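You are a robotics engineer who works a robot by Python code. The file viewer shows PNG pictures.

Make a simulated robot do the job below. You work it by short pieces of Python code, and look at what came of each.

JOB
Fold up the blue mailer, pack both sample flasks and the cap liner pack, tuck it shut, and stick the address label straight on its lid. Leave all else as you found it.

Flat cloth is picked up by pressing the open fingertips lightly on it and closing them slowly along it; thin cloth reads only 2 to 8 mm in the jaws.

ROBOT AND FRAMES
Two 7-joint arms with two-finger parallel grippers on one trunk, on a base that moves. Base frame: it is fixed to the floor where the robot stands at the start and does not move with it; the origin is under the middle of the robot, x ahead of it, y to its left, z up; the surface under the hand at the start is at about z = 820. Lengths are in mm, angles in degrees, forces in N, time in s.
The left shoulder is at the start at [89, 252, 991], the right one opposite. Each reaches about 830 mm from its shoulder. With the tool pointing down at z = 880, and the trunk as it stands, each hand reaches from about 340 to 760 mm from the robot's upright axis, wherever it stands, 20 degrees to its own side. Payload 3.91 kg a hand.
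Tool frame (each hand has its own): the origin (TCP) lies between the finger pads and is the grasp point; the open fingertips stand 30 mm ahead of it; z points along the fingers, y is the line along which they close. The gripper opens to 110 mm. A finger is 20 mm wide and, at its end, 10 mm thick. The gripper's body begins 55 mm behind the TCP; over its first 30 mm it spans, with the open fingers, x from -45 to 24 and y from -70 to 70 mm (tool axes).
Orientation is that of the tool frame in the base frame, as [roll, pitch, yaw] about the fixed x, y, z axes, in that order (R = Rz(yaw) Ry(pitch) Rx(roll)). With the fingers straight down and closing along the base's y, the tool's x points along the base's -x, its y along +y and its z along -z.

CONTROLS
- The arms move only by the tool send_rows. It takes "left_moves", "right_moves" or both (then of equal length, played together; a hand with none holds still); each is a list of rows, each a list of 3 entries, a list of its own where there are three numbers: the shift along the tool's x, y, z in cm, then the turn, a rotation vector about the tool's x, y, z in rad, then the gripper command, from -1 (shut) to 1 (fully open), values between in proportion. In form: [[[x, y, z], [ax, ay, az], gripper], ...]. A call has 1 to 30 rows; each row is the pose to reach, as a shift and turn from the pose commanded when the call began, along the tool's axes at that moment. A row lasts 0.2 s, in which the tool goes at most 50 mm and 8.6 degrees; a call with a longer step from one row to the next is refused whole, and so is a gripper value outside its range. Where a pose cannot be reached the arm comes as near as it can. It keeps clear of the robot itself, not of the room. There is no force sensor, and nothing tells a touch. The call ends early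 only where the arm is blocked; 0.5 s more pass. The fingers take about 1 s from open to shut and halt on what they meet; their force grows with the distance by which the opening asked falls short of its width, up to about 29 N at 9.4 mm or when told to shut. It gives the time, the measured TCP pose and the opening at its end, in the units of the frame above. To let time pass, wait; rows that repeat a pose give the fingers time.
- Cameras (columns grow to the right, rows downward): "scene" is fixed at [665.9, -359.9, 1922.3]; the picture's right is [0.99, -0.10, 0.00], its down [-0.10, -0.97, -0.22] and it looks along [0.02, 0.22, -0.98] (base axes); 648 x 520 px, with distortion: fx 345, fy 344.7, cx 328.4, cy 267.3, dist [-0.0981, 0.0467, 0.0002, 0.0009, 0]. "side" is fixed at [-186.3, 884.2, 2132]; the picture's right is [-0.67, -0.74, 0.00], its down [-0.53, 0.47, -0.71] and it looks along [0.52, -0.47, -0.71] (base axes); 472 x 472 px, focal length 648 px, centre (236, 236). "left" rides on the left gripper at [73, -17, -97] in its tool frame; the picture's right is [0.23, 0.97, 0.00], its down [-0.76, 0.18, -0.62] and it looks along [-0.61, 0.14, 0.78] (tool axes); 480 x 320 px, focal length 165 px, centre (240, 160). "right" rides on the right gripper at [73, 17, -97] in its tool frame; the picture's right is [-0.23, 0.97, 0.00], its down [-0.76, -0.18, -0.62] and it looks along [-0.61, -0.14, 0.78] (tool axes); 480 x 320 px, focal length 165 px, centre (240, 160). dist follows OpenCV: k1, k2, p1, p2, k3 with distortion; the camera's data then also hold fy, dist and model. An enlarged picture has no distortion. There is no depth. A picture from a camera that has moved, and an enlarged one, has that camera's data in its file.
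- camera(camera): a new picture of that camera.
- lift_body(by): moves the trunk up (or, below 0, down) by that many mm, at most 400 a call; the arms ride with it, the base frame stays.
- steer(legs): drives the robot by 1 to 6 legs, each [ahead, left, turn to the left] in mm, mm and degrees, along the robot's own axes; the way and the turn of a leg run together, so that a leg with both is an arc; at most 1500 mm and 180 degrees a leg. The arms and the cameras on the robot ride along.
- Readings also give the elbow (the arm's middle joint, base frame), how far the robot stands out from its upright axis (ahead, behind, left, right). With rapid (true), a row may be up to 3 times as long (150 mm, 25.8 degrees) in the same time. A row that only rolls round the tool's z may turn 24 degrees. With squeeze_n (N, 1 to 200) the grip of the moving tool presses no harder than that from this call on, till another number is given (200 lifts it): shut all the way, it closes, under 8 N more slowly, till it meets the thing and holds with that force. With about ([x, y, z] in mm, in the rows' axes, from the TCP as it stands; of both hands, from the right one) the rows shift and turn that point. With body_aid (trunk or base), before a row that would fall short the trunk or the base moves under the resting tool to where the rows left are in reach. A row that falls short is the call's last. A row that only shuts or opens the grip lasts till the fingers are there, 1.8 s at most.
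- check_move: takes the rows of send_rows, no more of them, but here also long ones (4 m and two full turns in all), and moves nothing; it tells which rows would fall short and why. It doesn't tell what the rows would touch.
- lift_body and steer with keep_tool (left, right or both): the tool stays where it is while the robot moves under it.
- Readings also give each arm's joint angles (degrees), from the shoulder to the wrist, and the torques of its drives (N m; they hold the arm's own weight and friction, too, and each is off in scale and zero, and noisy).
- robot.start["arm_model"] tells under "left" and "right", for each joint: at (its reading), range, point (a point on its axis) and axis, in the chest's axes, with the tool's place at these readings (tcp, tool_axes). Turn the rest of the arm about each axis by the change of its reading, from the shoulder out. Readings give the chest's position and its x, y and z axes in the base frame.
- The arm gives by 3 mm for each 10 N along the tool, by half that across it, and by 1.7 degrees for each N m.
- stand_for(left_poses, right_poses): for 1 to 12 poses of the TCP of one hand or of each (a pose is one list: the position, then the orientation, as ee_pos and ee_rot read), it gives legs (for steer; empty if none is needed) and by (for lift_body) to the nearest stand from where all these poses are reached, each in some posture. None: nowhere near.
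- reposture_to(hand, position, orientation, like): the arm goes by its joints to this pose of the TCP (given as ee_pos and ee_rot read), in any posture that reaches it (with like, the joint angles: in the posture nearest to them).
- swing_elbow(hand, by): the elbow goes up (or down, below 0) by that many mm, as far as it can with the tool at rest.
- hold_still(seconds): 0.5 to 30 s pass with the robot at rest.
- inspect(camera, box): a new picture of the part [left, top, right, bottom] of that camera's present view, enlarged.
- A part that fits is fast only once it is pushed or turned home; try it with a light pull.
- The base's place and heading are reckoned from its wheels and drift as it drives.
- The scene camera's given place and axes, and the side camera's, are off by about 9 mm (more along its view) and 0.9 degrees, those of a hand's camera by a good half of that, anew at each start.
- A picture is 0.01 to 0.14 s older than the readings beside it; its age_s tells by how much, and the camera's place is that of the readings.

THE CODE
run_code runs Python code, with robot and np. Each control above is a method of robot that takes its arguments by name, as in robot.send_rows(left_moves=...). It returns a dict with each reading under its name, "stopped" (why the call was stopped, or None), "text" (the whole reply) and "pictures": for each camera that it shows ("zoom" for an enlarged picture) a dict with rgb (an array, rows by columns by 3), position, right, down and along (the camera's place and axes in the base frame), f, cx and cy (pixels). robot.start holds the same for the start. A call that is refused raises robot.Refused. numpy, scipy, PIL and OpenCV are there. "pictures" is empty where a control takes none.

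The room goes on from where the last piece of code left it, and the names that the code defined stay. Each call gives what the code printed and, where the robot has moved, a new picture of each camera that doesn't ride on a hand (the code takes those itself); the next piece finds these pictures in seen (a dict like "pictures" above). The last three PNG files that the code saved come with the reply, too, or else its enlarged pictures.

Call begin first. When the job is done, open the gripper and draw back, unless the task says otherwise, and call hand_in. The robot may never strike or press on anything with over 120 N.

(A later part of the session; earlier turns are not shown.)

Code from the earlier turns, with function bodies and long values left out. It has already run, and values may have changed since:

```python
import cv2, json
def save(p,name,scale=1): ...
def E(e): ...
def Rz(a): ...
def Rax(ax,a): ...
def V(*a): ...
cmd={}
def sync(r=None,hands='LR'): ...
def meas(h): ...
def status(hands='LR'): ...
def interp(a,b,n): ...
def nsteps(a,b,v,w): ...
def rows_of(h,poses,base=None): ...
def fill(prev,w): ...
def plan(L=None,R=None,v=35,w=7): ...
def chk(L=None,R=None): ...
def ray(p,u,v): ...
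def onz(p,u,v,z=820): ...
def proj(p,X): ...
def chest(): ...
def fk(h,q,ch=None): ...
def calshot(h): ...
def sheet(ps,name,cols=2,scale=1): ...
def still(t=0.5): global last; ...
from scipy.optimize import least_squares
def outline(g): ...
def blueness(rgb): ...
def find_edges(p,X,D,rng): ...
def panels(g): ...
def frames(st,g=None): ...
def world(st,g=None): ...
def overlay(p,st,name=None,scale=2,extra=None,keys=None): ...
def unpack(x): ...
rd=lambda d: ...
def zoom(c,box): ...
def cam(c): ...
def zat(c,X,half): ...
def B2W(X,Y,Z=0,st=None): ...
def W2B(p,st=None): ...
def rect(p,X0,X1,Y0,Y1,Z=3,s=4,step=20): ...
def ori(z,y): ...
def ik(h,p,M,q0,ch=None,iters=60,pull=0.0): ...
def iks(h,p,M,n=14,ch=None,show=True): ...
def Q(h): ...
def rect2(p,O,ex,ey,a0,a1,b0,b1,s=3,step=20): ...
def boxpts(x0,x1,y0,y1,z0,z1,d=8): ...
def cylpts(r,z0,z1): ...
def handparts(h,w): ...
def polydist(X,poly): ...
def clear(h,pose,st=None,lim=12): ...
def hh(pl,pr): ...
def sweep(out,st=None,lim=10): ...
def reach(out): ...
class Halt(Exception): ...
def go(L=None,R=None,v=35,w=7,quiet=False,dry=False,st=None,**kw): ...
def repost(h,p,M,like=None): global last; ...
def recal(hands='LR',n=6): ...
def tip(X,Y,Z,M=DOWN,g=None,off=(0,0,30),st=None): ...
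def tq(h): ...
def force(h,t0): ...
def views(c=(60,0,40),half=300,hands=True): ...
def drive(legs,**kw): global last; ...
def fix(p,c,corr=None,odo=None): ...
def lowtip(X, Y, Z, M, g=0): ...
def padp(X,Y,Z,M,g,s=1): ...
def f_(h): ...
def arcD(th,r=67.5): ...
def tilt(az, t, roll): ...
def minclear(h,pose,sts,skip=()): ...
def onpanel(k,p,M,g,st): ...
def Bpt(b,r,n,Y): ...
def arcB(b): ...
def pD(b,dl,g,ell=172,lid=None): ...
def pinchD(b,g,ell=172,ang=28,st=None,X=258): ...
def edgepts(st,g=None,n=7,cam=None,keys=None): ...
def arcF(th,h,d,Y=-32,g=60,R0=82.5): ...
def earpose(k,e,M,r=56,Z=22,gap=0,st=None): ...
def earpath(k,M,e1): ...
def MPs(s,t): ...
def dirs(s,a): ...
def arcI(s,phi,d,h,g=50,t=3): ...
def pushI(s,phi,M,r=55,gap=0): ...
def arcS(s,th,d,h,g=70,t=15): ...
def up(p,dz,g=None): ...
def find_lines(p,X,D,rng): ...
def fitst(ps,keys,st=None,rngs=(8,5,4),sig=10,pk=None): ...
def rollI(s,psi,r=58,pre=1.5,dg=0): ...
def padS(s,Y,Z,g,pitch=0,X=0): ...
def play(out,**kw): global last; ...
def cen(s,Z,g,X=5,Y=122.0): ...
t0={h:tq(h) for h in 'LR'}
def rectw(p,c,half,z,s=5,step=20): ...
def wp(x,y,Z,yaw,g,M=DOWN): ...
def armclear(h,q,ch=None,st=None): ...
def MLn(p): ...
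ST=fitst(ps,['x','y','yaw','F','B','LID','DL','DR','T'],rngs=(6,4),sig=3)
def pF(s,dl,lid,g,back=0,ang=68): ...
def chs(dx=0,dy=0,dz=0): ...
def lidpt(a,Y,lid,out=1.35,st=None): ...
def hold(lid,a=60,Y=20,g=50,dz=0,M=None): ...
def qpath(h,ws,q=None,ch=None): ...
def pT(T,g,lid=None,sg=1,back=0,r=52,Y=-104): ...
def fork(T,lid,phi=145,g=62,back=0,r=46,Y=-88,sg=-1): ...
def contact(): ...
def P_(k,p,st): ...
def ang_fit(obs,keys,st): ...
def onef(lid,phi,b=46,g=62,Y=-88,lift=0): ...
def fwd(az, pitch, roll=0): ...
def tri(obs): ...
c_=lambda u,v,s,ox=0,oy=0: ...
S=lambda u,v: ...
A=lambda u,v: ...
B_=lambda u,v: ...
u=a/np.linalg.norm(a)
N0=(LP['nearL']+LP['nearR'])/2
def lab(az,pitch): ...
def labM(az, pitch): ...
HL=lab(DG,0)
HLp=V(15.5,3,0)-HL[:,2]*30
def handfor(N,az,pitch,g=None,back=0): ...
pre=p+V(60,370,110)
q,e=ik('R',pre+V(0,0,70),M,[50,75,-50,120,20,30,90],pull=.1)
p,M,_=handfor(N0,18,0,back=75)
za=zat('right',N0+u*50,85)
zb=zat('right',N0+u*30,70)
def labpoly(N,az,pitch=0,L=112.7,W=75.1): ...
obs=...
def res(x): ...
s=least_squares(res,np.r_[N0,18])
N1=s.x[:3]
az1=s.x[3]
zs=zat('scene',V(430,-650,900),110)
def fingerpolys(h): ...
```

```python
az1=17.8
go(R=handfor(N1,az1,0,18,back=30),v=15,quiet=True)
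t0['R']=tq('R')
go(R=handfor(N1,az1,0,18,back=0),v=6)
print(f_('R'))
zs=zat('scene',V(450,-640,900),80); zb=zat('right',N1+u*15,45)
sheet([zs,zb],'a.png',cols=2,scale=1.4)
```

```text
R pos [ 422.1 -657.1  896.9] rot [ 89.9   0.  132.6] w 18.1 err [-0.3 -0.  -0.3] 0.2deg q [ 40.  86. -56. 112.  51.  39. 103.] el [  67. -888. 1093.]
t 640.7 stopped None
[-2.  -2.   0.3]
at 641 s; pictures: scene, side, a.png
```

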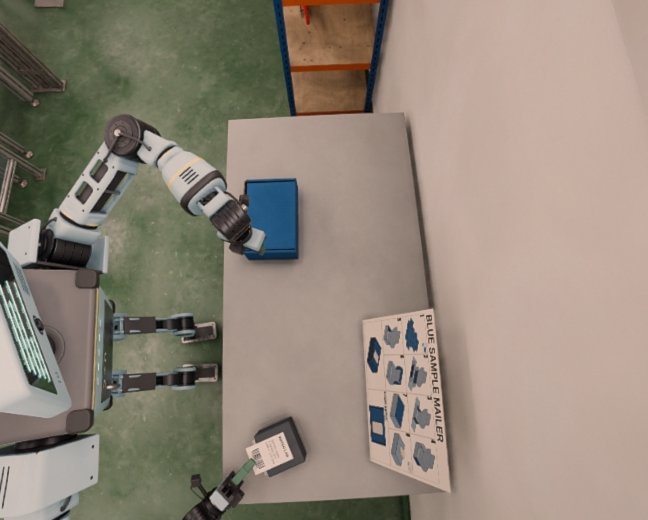

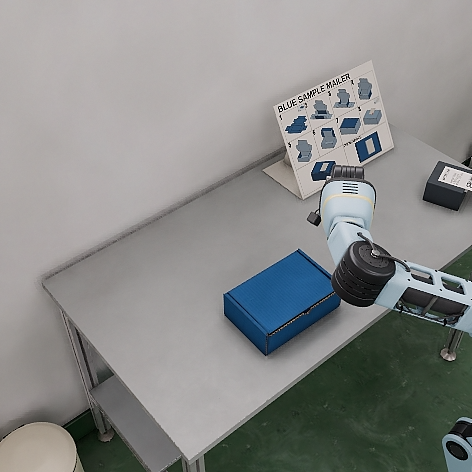

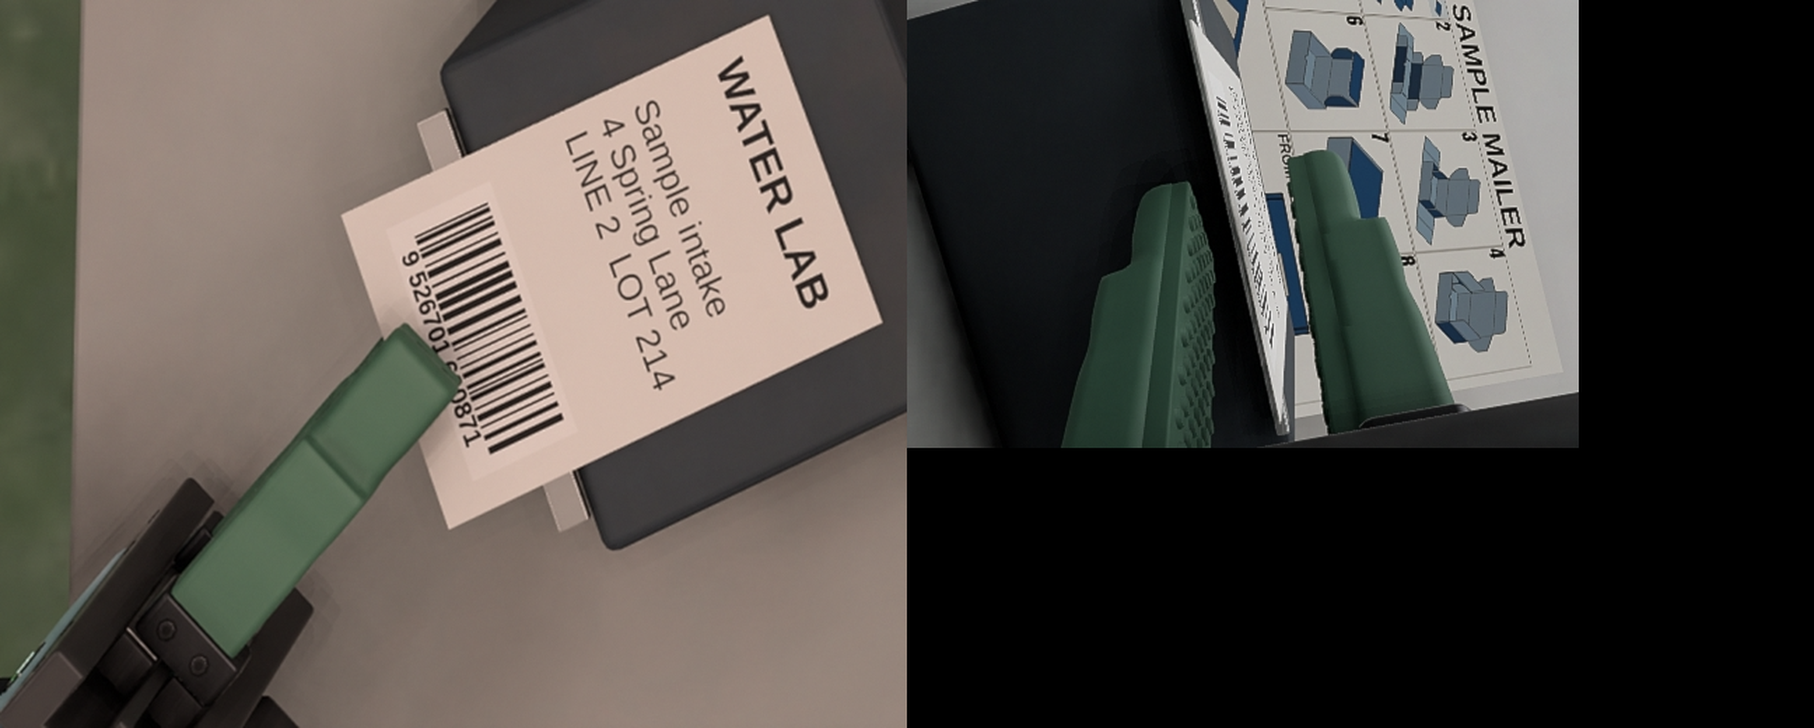

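```python
go(R=[(None,None,12),(None,None,7),(None,None,3),(None,None,0),(None,None,0),(None,None,0)],squeeze_n=200)
t0['R']=tq('R')
zs1=zat('scene',V(450,-640,900),80); zb1=zat('right',N1+u*15,45)
ul=Rz(az1)@V(1,0,0)
for d,dz in ((2,1),(5,2),(9,3)):
    go(R=handfor(N1-ul*d+V(0,0,dz),az1,0,0),v=2,quiet=True); print(d,f_('R'),meas('R')[0]-cmd['R'][0])
    if np.linalg.norm(f_('R'))>12: break
zs=zat('scene',V(450,-640,900),80); zb=zat('right',N1+u*15,45)
sheet([zs1,zb1,zs,zb],'a.png',cols=2,scale=1.2)
```

```text
R pos [ 421.2 -656.7  897.6] rot [ 89.9   0.  132.6] w 0.0 err [-1.2  0.4  0.4] 0.2deg q [ 40.  87. -56. 112.  51.  39. 102.] el [  64. -887. 1093.]
t 643.0 stopped None
2 [ 1.8  1.  -0.3] [ 0.9  0.7 -1.8]
5 [ 2.1  0.8 -0.4] [ 0.9 -0.1 -0.8]
9 [ 2.1  0.7 -0.2] [ 0.6 -0.6 -0.9]
at 646 s; pictures: scene, side, a.png
```

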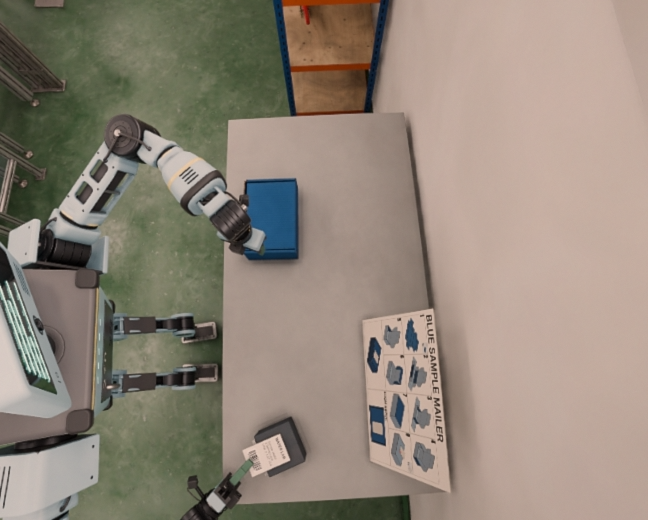

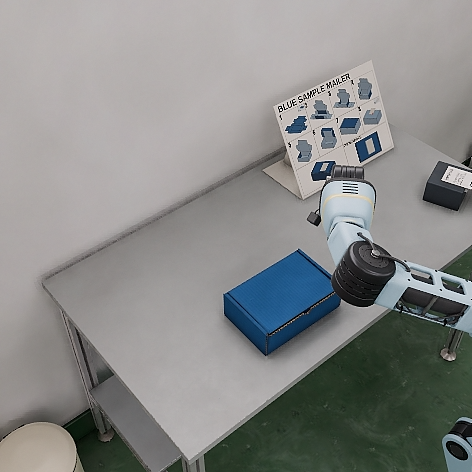

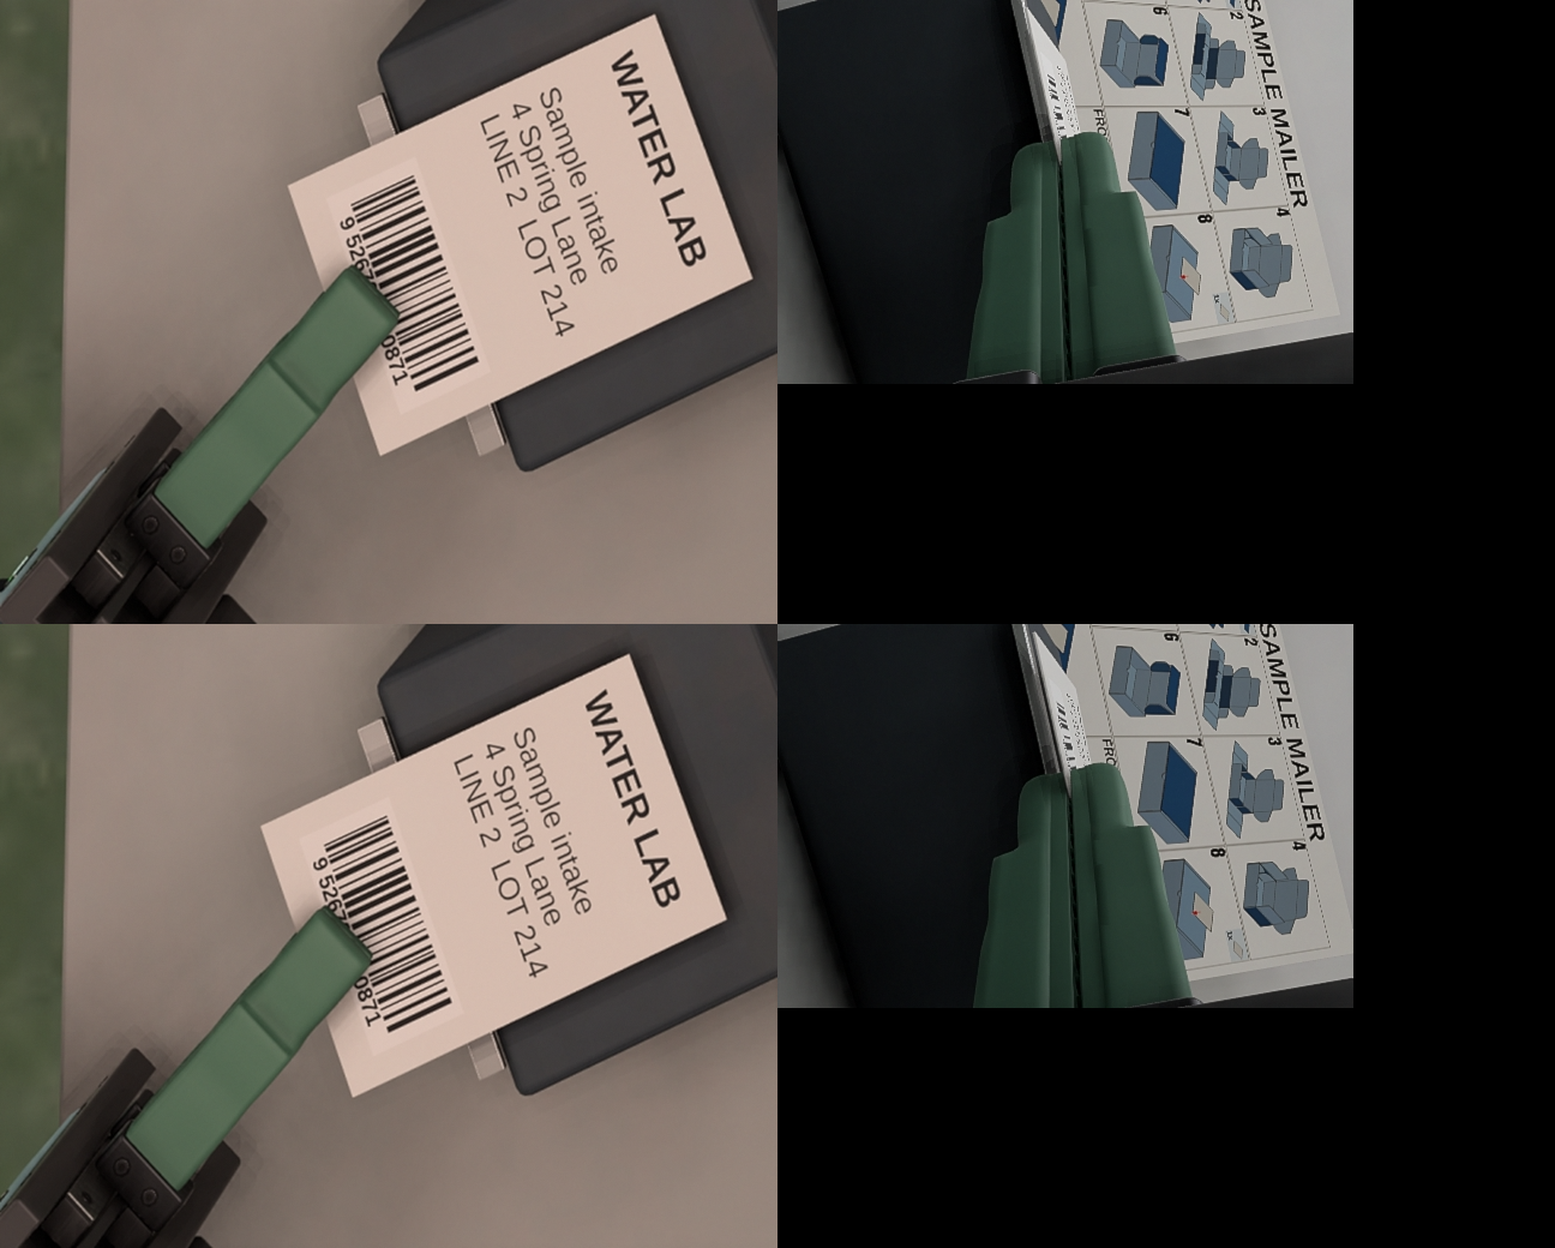

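```python
go(R=handfor(N1-ul*25+V(0,0,20),az1,0,0),v=6,quiet=True)
Nh=N1-ul*25+V(0,0,110)
go(R=handfor(Nh,az1,0,0),v=20)
def labnow():
    p,M=meas('R'); Ml=M@HL.T; N=p-Ml@HLp
    return np.array([N+Ml@V(*c) for c in ((0,37.55,0),(112.7,37.55,0),(112.7,-37.55,0),(0,-37.55,0))])
P=labnow()
zb=zat('right',P.mean(0),55); zd=zat('side',P.mean(0),100)
sheet([overlay(zb,None,scale=1,extra=[P]),zb,zd],'a.png',cols=3,scale=1.3)
```

```text
R pos [ 399.9 -664.8 1007.4] rot [ 90.    0.  132.6] w 0.0 err [ 1.3 -0.1  0.2] 0.2deg q [ 42. 106. -53. 126.  62.  41. 105.] el [  43. -886. 1202.]
t 648.1 stopped None
at 648 s; pictures: scene, side, a.png
```

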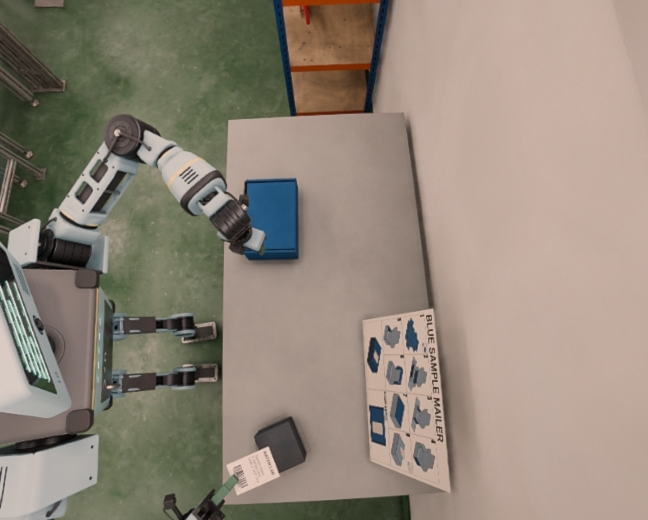

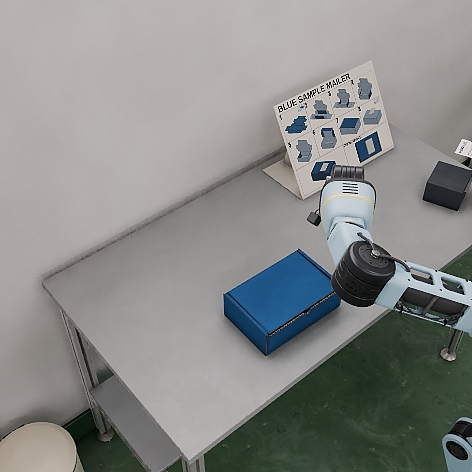

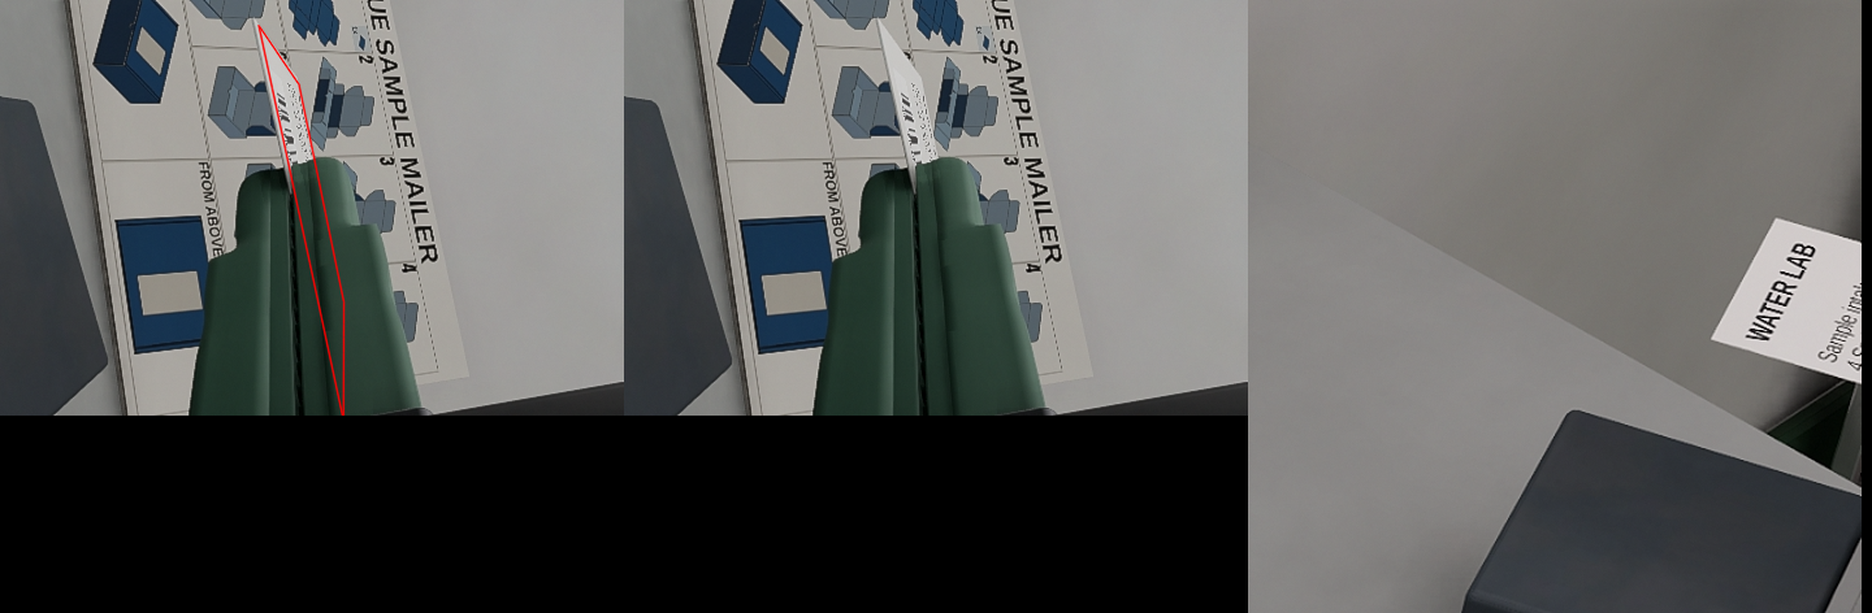

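```python
drive([[12,420,0]])
status()
hov=handfor(B2W(-55,0,140),ST['yaw'],10,0)
mid_=handfor(B2W(-50,-160,165),5,5,0)
qpath('R',[mid_,hov,handfor(B2W(-55,0,102),ST['yaw'],10,0),handfor(B2W(-55,0,102),ST['yaw'],10,0,back=45)])
print(reach(plan(R=[mid_,hov,handfor(B2W(-55,0,102),ST['yaw'],10,0),handfor(B2W(-55,0,102),ST['yaw'],10,0,back=45)])))
go(R=[mid_,hov],dry=True)
```

```text
[-17.4, 108.3, 0.4] None [575.0, 292.0, 545.0, 648.0]
L pos [ 495.8  363.1 1019.4] rot [-179.9    0.1   65.5] w 59.7 err [0. 0. 0.] 0.0deg q [ 144.   45. -114.  100.  108.  -83.  -64.] el [ 279.  578. 1238.]
R pos [ 406.9 -250.1 1006.3] rot [ 89.9   0.  132.3] w 0.0 err [0. 0. 0.] 0.0deg q [ 42. 106. -53. 126.  62.  41. 105.] el [  50. -471. 1204.]
t 652.4 stopped None
R 3 [ 51.  84. -52. 138. 129.  23.  30.] e 0.000 [  91. -470. 1087.] [(406, 'F', None), (221, 'SR', None)]
R 7 [ 81.  56. -83. 139. 157.  55.  -1.] e 0.000 [ 221. -401. 1014.] [(362, 'SR', None), (128, 'F', None)]
R 11 [ 71.  32. -78. 130. 155.  71. -13.] e 0.000 [ 260. -291.  923.] [(255, 'SR', None), (106, 'F', None)]
R 14 [ 59.  34. -73. 136. 149.  70. -18.] e 0.000 [ 212. -302.  891.] [(292, 'SR', None), (141, 'F', None)]
True
n 11 clear: {}
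at 652 s; pictures: scene, side
```

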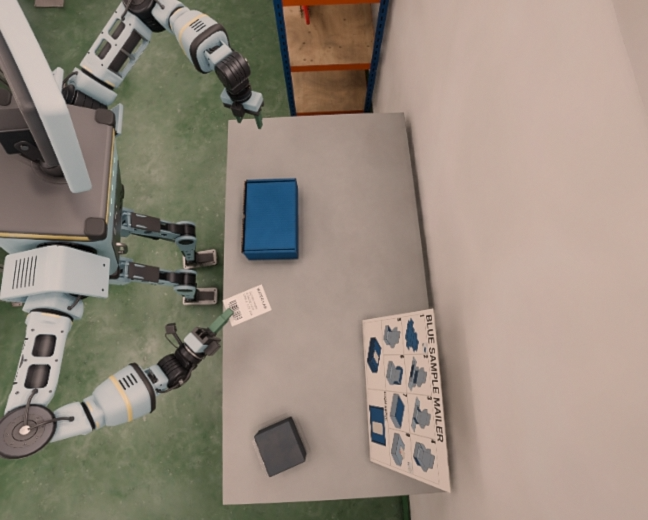

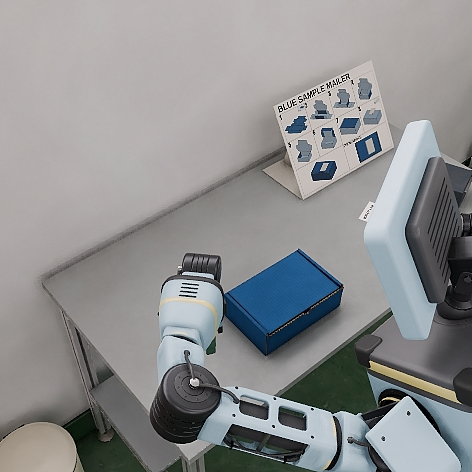

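```python
go(R=[mid_,hov],v=25,w=5)
wL=tip(25,150,150,tilt(-70,10,-20),40)
print(wL[1])
go(L=wL,dry=True)
go(L=wL)
recal('LR',4); go(R=hov)
ps=views((0,0,90),170)
sS=fitst(ps[:2],['x','y','yaw'],ST,pk=['F','B','SL','SR','PL','PR'])
sH=fitst(ps[2:],['x','y','yaw'],ST,pk=['F','B','SL','SR','PL','PR'])
P=labnow(); K=['LID','F','SR','SL','PR','PL','B']
sheet([overlay(p,sS,scale=1,keys=K,extra=[P]) for p in ps[:2]],'a.png',cols=2,scale=1.3)
sheet([overlay(p,sH,keys=K,extra=[P]) for p in ps[2:]],'b.png',cols=1)
```

```text
R pos [462.6  80.8 961.7] rot [ 98.8  -4.3 110.6] w 0.0 err [-0.2  0.4 -0.3] 0.3deg q [ 68.  30. -71. 132. 158.  71. -19.] el [ 255. -284.  911.]
t 655.9 stopped None
[[ 0.1  1.   0. ]
 [ 1.  -0.1 -0.2]
 [-0.2  0.1 -1. ]]
n 5 clear: {}
L pos [ 565.   237.8 1001.7] rot [176.5   9.5  85.9] w 39.5 err [ 1.  -0.3  2.2] 0.3deg q [ 136.   27. -110.   83.  113.  -72.  -44.] el [ 344.  490. 1225.]
t 657.4 stopped None
recal L [1.2 0.9 2.2] [-0.1 -0.   0.2] [0.5 0.5 0.8]
recal R [1.1 0.8 0.6] [ 0.2 -0.2  0. ] [0.6 0.8 0.9]
R pos [463.6  79.7 962.2] rot [ 99.5  -4.  110.6] w 0.0 err [ 0.8 -0.7  0.2] 0.5deg q [ 68.  30. -71. 132. 159.  71. -20.] el [ 254. -284.  910.]
t 660.2 stopped None
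[7, 2, 2, 15] med 0.14 {'x': 530.3, 'y': 85.2, 'yaw': -3.9}
[23, 1, 0, 7] med 0.67 {'x': 536.5, 'y': 79.1, 'yaw': -2.3}
at 660 s; pictures: scene, side, a.png, b.png
```

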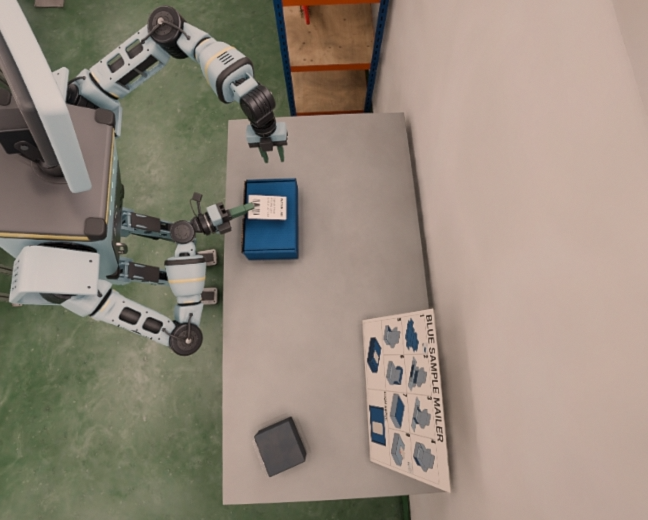

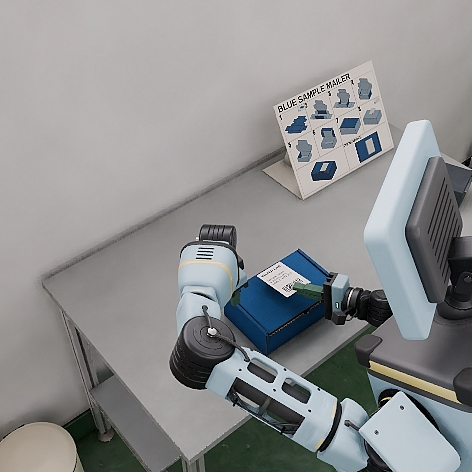

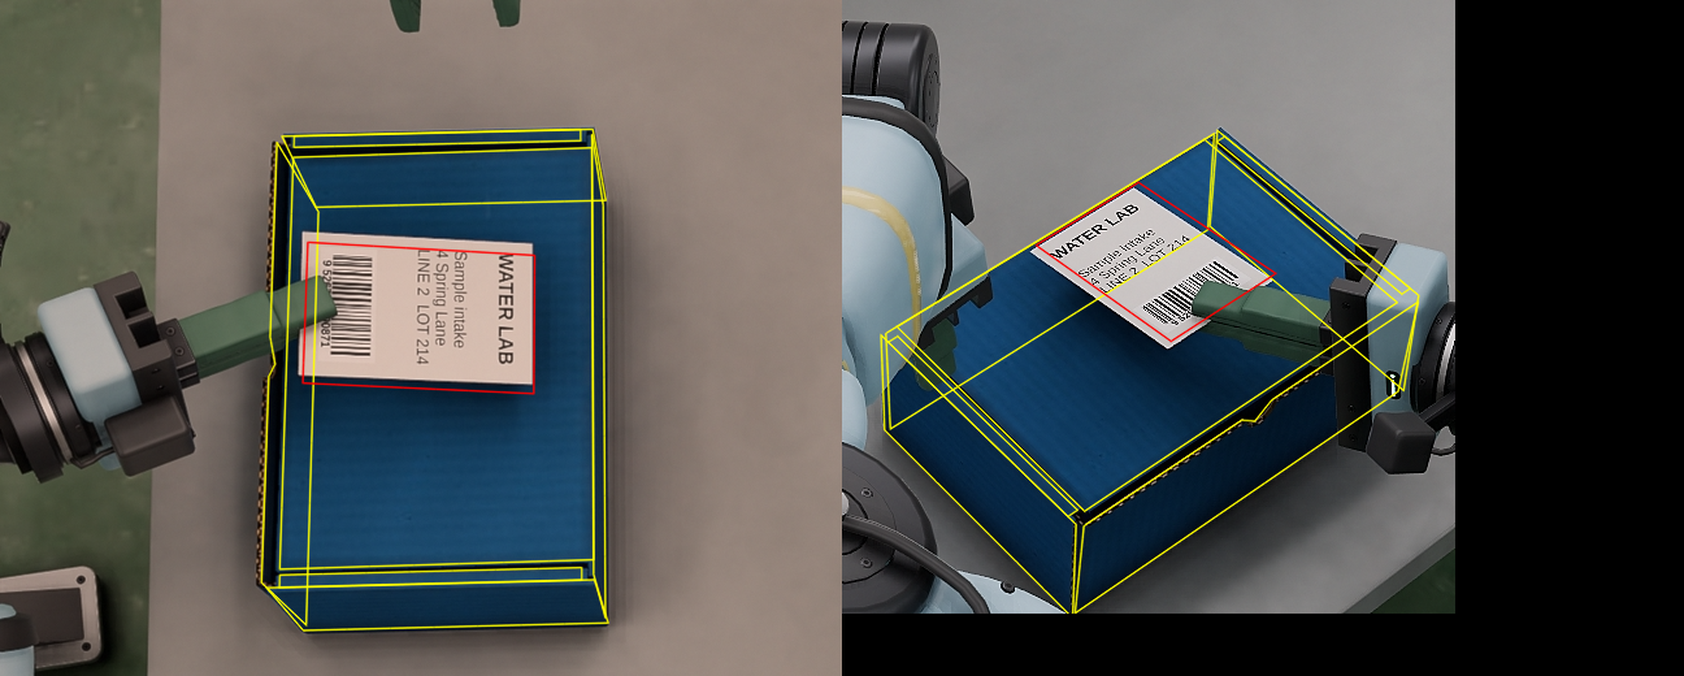

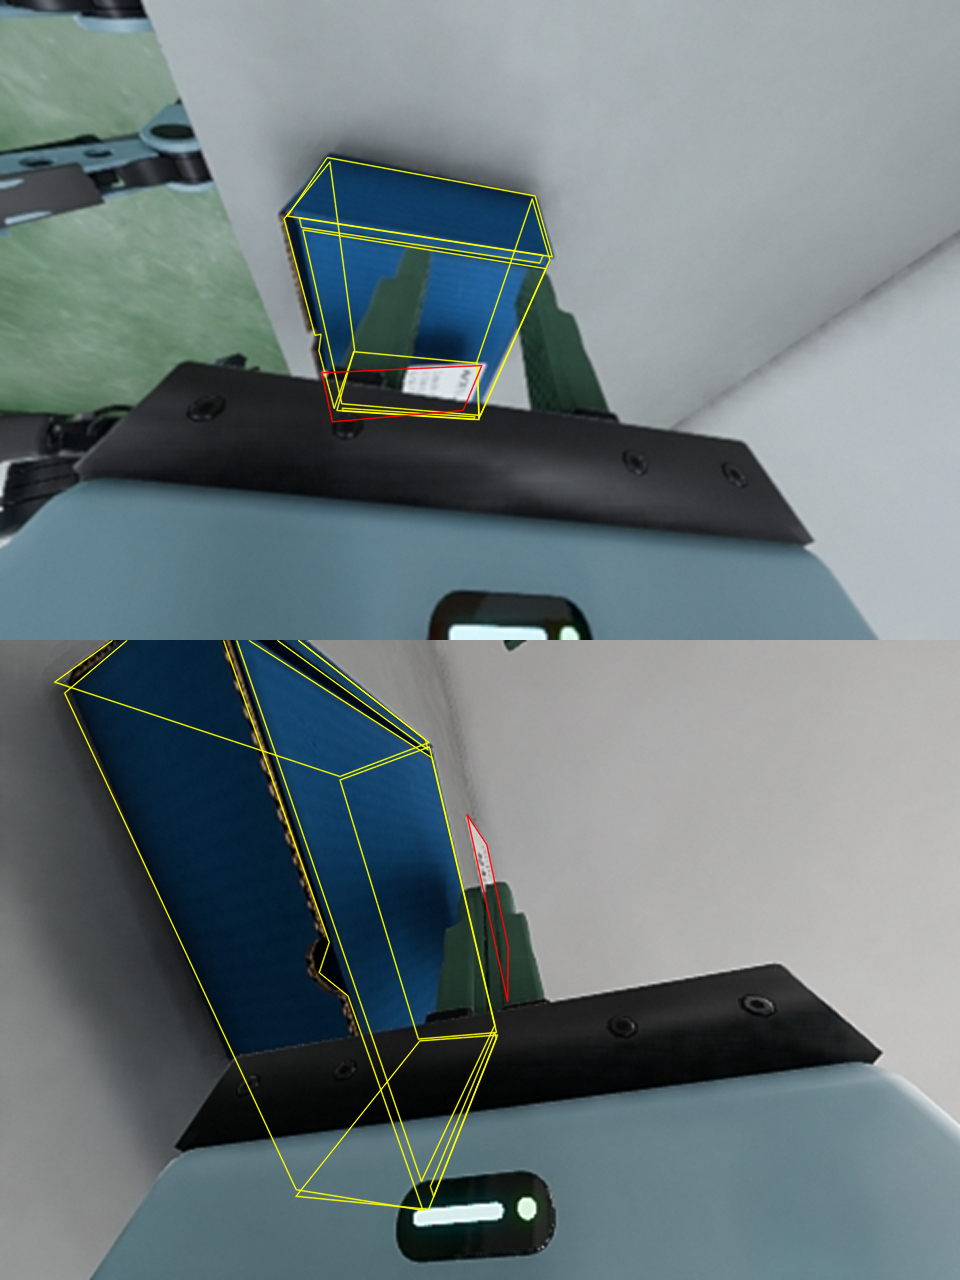

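```python
def labfit(ps,x0,free=(0,1,2,3,4),st=None):
    # x: near-edge middle in the box frame, yaw against the box, pitch
    st=st or sS; x0=np.array(x0,float); free=list(free)
    poly=lambda x:labpoly(B2W(*x[:3],st),st['yaw']+x[3],x[4])
    cs=[]
    for p in ps:
        im=cv2.resize(p['rgb'],None,fx=3,fy=3,interpolation=cv2.INTER_CUBIC)[:,:,0]
        m=np.zeros(im.shape,np.uint8); uv=(proj(p,poly(x0))+.5)*3-.5; cv2.fillPoly(m,[uv.astype(np.int32)],1)
        hi=np.percentile(im[m>0],70); md=cv2.dilate(m,np.ones((61,61),np.uint8))
        b=((im>(hi+15)/2)&(md>0)).astype(np.uint8)
        c=max(cv2.findContours(b,cv2.RETR_EXTERNAL,cv2.CHAIN_APPROX_NONE)[0],key=cv2.contourArea)[::4,0]
        cs.append((c+.5)/3-.5)
    def res(y):
        x=x0.copy(); x[free]=y; o=[]
        for p,c in zip(ps,cs):
            uv=proj(p,poly(x)); D=[]
            for a,b in zip(uv,np.roll(uv,-1,0)):
                d=b-a; t=np.clip((c-a)@d/(d@d),0,1); D.append(np.linalg.norm(c-a-t[:,None]*d,axis=1))
            o.append(np.min(D,0))
        return np.concatenate(o)
    s=least_squares(res,x0[free],loss='soft_l1',f_scale=2); s=least_squares(res,s.x,loss='cauchy',f_scale=.6)
    x=x0.copy(); x[free]=s.x; P=poly(x)
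    print('label',x.round(1),'centre',W2B(P.mean(0),st).round(1),'med %.2f'%np.median(s.fun),'far Z',[W2B(P[i],st)[2].round(1) for i in (1,2)]); return x,P
x1,P1=labfit(ps[:2],[-55,4,140,0,10])
sS2=fitst(ps[:2],['x','y','yaw'],sS)
lidc=W2B(lidpt(80,0,91.8,st=sS),sS); print('lid centre',lidc,'at far end',W2B(lidpt(24,0,91.8,st=sS),sS),'near',W2B(lidpt(136,0,91.8,st=sS),sS))
sheet([overlay(p,None,scale=1,extra=[P1]) for p in ps[:2]],'a.png',cols=2,scale=1.3)
```

```text
label [-41.6   1.8 145.8   3.2  19.9] centre [ 11.3   4.8 126.6] med 6.01 far Z [np.float64(107.4), np.float64(107.4)]
[8, 5, 2, 15] med 0.14 {'x': 530.3, 'y': 85.4, 'yaw': -3.8}
lid centre [ 2.5  0.  84.2] at far end [58.5  0.  85.3] near [-53.5   0.   83.1]
at 660 s; pictures: a.png
```

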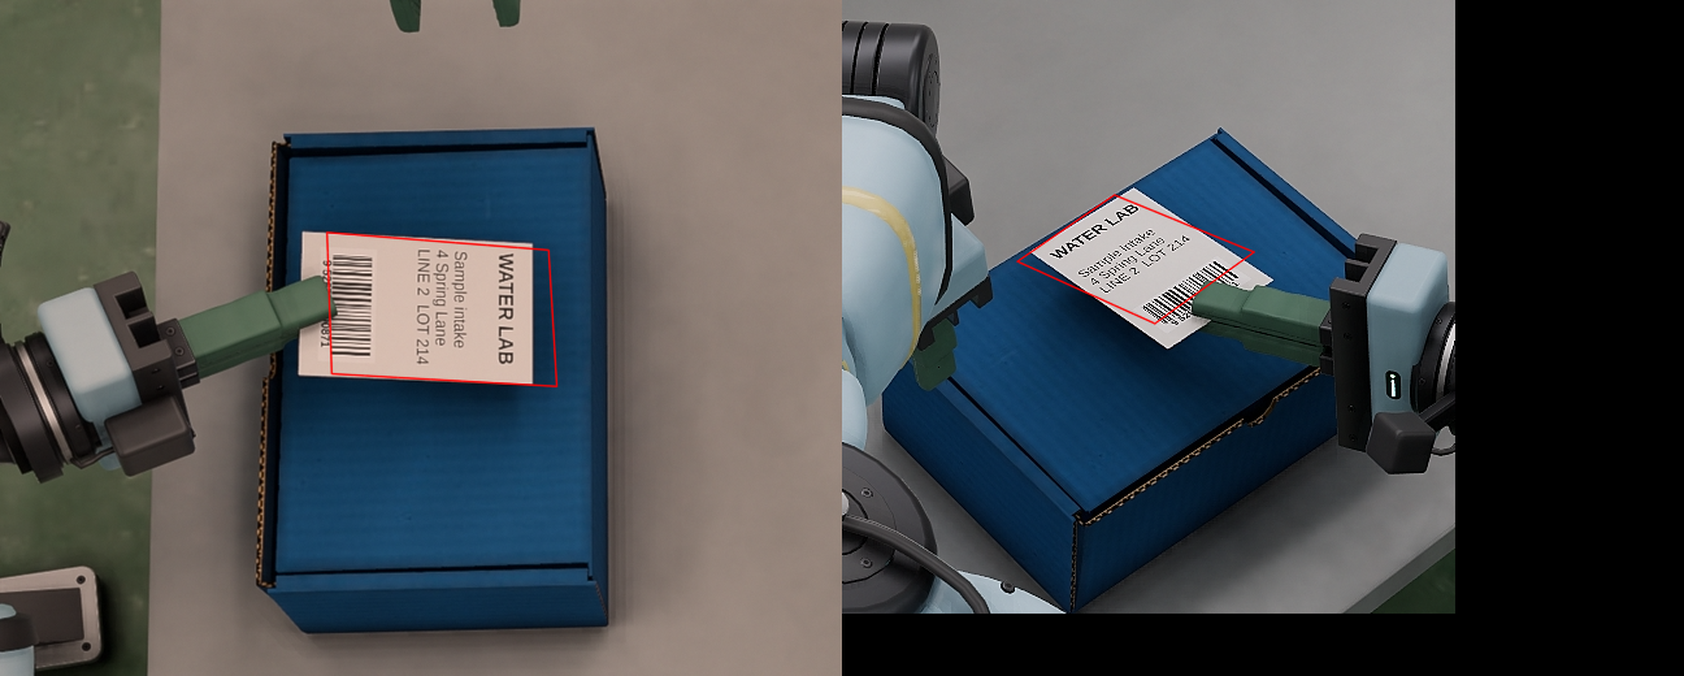

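```python
def labfit(ps,x0,free=(0,1,2,3,4),st=None):
    st=st or sS; x0=np.array(x0,float); free=list(free)
    poly=lambda x:labpoly(B2W(*x[:3],st),st['yaw']+x[3],x[4])
    cs=[]
    for p in ps:
        im=cv2.resize(p['rgb'],None,fx=3,fy=3,interpolation=cv2.INTER_CUBIC)[:,:,0]
        m=np.zeros(im.shape,np.uint8); uv=(proj(p,poly(x0))+.5)*3-.5; cv2.fillPoly(m,[uv.astype(np.int32)],1)
        hi=np.percentile(im[m>0],70); md=cv2.dilate(m,np.ones((81,81),np.uint8))
        b=cv2.morphologyEx(((im>.82*hi)&(md>0)).astype(np.uint8),cv2.MORPH_OPEN,np.ones((3,3),np.uint8))
        c=max(cv2.findContours(b,cv2.RETR_EXTERNAL,cv2.CHAIN_APPROX_NONE)[0],key=cv2.contourArea)
        h=np.zeros_like(b); cv2.fillPoly(h,[cv2.convexHull(c)],1); h=cv2.dilate(h,np.ones((3,3),np.uint8))
        c=cv2.findContours(h,cv2.RETR_EXTERNAL,cv2.CHAIN_APPROX_NONE)[0][0][::4,0]
        cs.append((c+.5)/3-.5)
    def res(y):
        x=x0.copy(); x[free]=y; o=[]
        for p,c in zip(ps,cs):
            uv=proj(p,poly(x)); D=[]
            for a,b in zip(uv,np.roll(uv,-1,0)):
                d=b-a; t=np.clip((c-a)@d/(d@d),0,1); D.append(np.linalg.norm(c-a-t[:,None]*d,axis=1))
            o.append(np.min(D,0))
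        return np.concatenate(o)
    s=least_squares(res,x0[free],loss='soft_l1',f_scale=2); s=least_squares(res,s.x,loss='cauchy',f_scale=.6)
    x=x0.copy(); x[free]=s.x; P=poly(x)
    print('label',x.round(1),'centre',W2B(P.mean(0),st).round(1),'med %.2f'%np.median(s.fun),'far Z',[float(W2B(P[i],st)[2].round(1)) for i in (1,2)]); return x,P
x1,P1=labfit(ps[:2],[-57,4,140,0,10])
x2,_=labfit(ps[:1],[-57,4,140,0,10],free=(0,1,3))
x3,_=labfit(ps[1:2],[-57,4,140,0,10],free=(0,1,3))
sheet([overlay(p,None,scale=1,extra=[P1]) for p in ps[:2]],'a.png',cols=2,scale=1.3)
# rectified view of the lid from the scene camera
```

```text
label [-57.3   4.3 139.3   0.2   8.9] centre [ -1.7   4.4 130.6] med 0.81 far Z [121.9, 121.9]
label [-57.1   4.2 140.    0.   10. ] centre [ -1.6   4.2 130.2] med 0.76 far Z [120.4, 120.4]
label [-57.7   4.7 140.    0.4  10. ] centre [ -2.2   5.1 130.2] med 1.12 far Z [120.4, 120.4]
at 660 s; pictures: a.png
```

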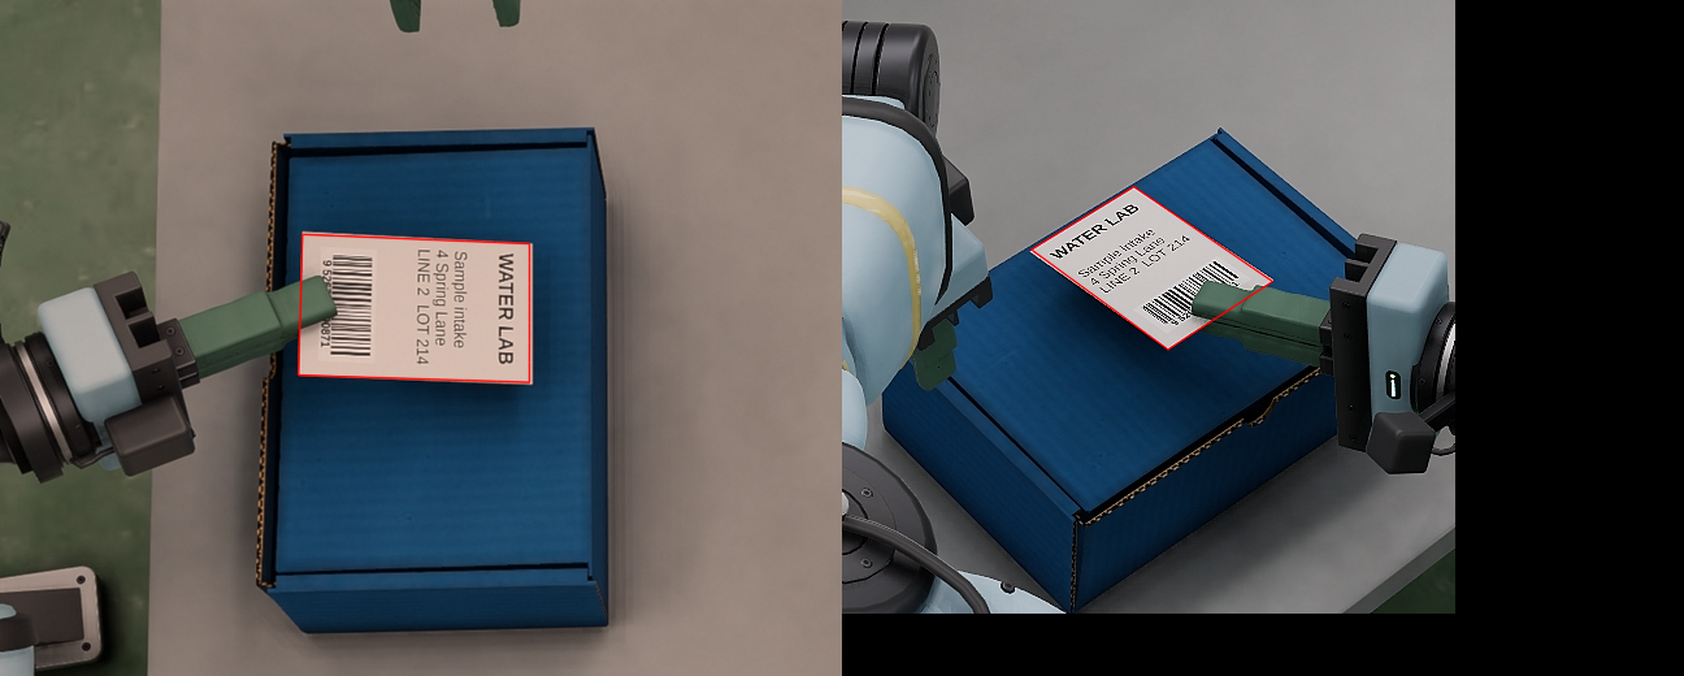

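```python
ST.update(x=531.8,y=80.9,yaw=-4.1)
def lp(X,Y,Z,pitch=9,g=0,back=0,dyaw=0): return handfor(B2W(X,Y,Z),ST['yaw']+dyaw,pitch,g,back)
go(R=[lp(-53,0,125),lp(-53,0,109.5)],v=6)
print({k:round(float(v),1) for k,v in clear('R',lp(-53,0,102.5,g=6),ST,20).items()})
ps=views((0,0,90),130)
x1,P1=labfit(ps[:2],[-53,0,109,0,8])
x2,_=labfit(ps[:1],[-53,0,109,0,8],free=(0,1,3))
P=labnow(); print([W2B(a).round(1) for a in P])
sheet([overlay(p,None,scale=1,extra=[P1]) for p in ps[:2]],'a.png',cols=2,scale=1.3)
zr=zat('right',B2W(0,20,92),50); zl=zat('left',B2W(10,0,92),80); sheet([zr,zl],'b.png',cols=2,scale=1.7)
```

```text
R pos [467.1  76.9 931.2] rot [ 98.5  -3.6 110.7] w 0.0 err [ 0.4  1.  -0.1] 0.4deg q [ 64.  32. -72. 128. 153.  66. -17.] el [ 234. -291.  903.]
t 661.7 stopped None
{('f+', 'LID'): 17.2, ('f-', 'F'): 4.4, ('f-', 'LID'): 1.0, ('f-', 'T'): 5.5, ('body', 'F'): 10.5, ('body', 'LID'): 19.1, ('body', 'T'): 18.5}
label [-53.9  -0.2 109.2   0.2   8.1] centre [  1.9   0.  101.3] med 0.84 far Z [93.4, 93.4]
label [-53.8  -0.  109.   -0.2   8. ] centre [  2.   -0.2 101.2] med 0.88 far Z [93.3, 93.3]
[array([-52.8,  38.6, 109.1]), array([58.5, 38.7, 91. ]), array([ 58.6, -36.4,  91.4]), array([-52.7, -36.5, 109.5])]
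at 662 s; pictures: scene, side, a.png, b.png
```

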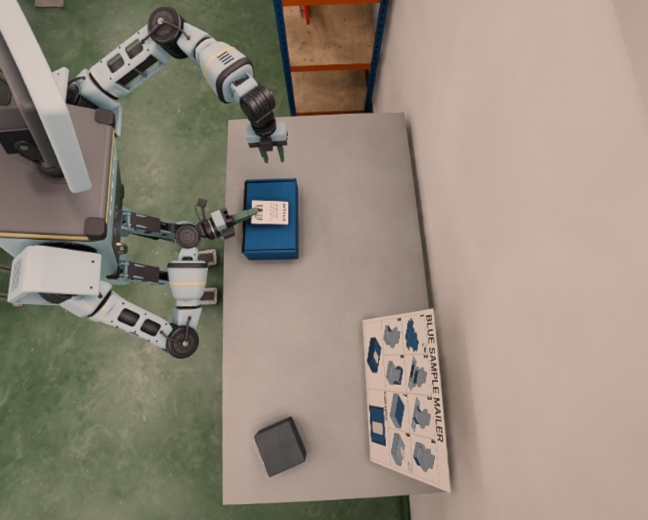

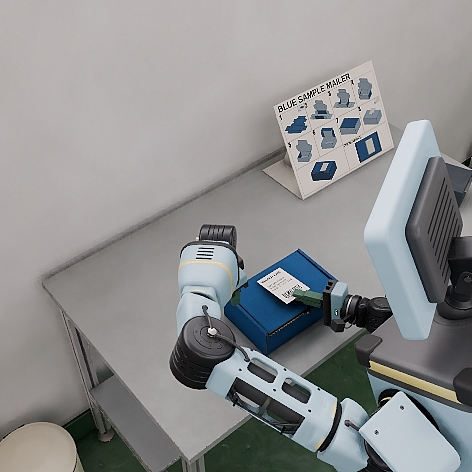

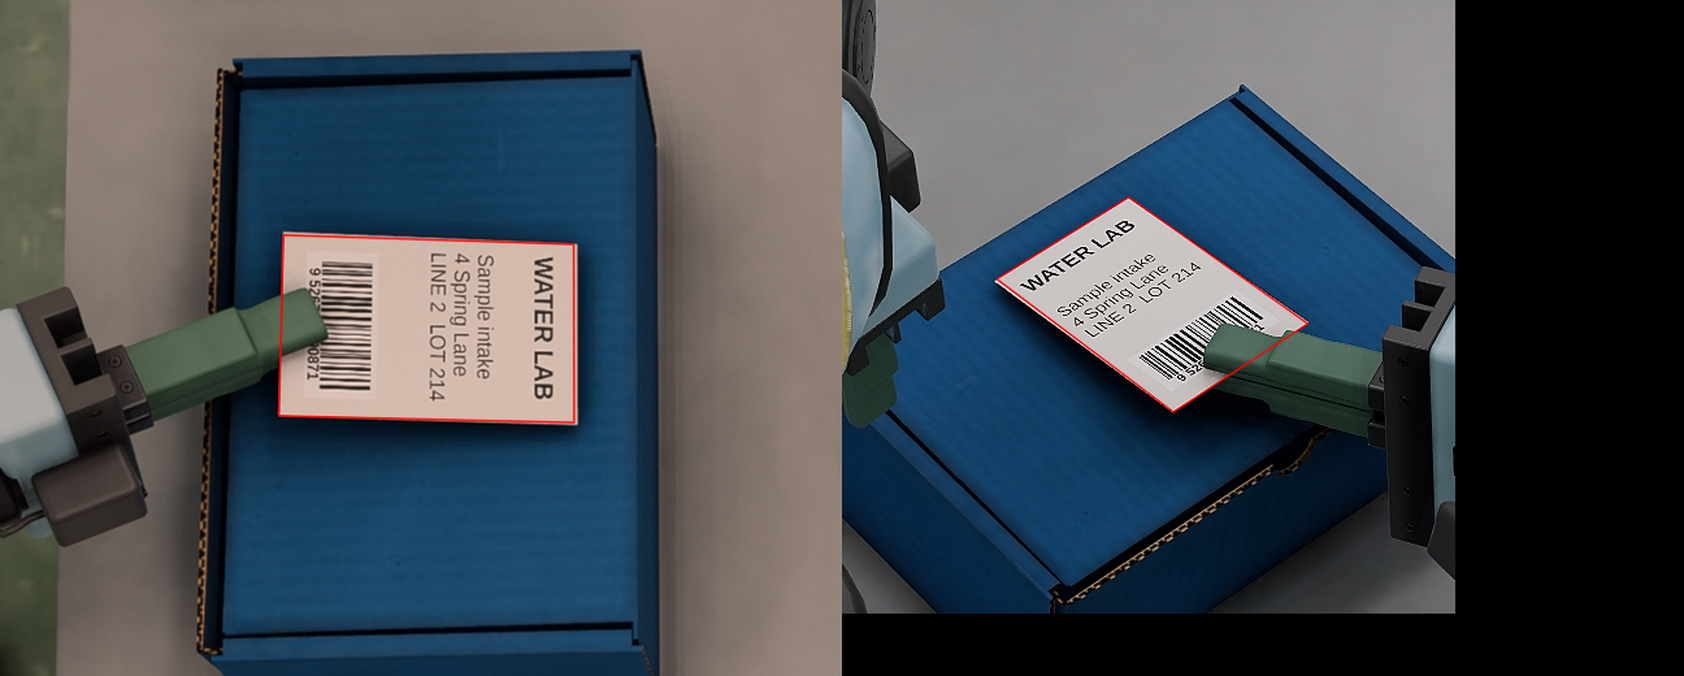

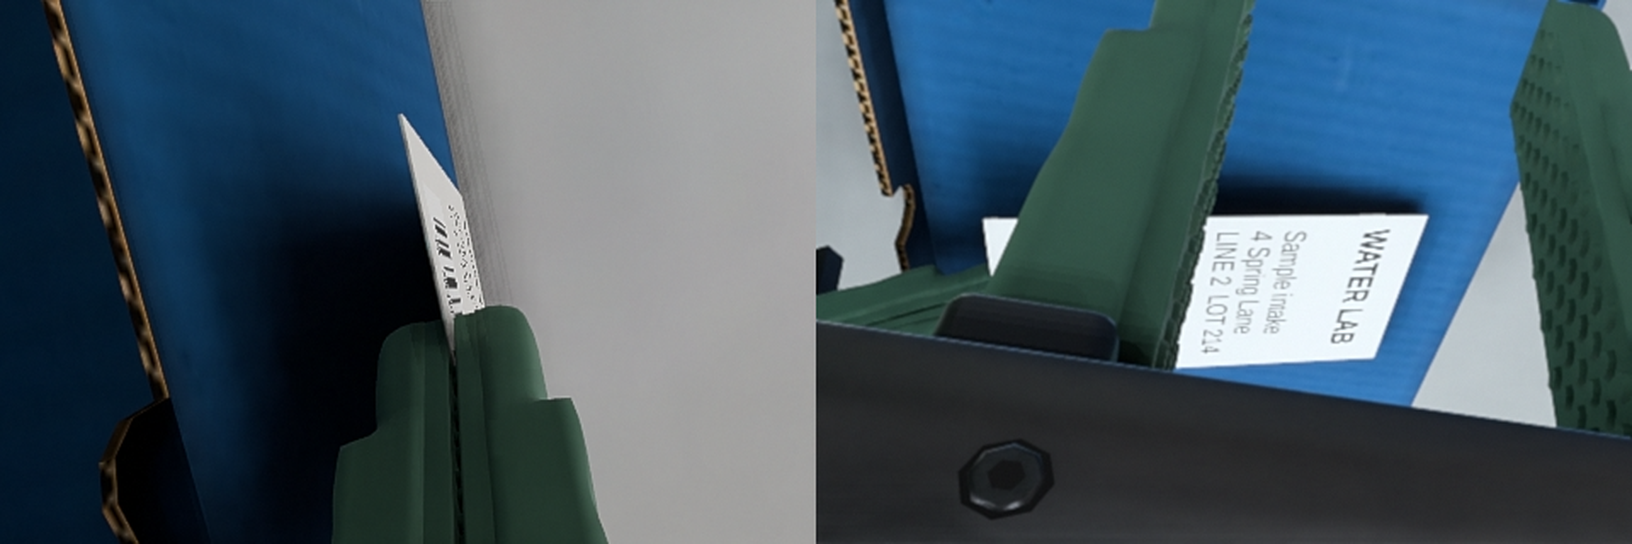

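```python
go(R=lp(-52.7,0,104),v=2)
go(R=[(None,None,5)]*4)
ps=views((0,0,90),130,False)
x1,P1=labfit(ps,[-53,0,101,0,7])
dirb=Rz(ST['yaw']+25)@V(-1,0,0)
go(R=(cmd['R'][0]+dirb*5,None,None),v=5)
ps2=views((0,0,90),130,False)
x2,P2=labfit(ps2,x1)
zr=zat('right',B2W(0,20,92),50)
sheet([overlay(p,None,scale=1,extra=[P1]) for p in ps2],'a.png',cols=2,scale=1.3); save(zr,'b.png',1.7)
```

```text
R pos [467.2  76.4 926.3] rot [ 98.5  -3.6 110.7] w 0.0 err [0.2 0.6 0.5] 0.4deg q [ 64.  32. -72. 128. 152.  66. -16.] el [ 235. -290.  901.]
t 662.6 stopped None
R pos [467.3  76.4 925.8] rot [ 98.5  -3.6 110.7] w 4.0 err [ 0.3  0.6 -0. ] 0.4deg q [ 64.  32. -72. 128. 152.  66. -16.] el [ 236. -291.  899.]
t 664.0 stopped None
label [-53.4   0.3 101.7   0.1   7. ] centre [ 2.6  0.4 94.9] med 0.69 far Z [88.0, 88.0]
R pos [460.9  73.9 925. ] rot [ 98.5  -3.6 110.7] w 4.0 err [-1.5 -0.2 -0.8] 0.4deg q [ 63.  32. -72. 128. 152.  66. -16.] el [ 232. -294.  898.]
t 664.6 stopped None
label [-55.8  -1.3 101.6   0.6   7. ] centre [ 0.1 -0.7 94.7] med 0.59 far Z [87.9, 87.9]
at 665 s; pictures: scene, side, a.png, b.png
```

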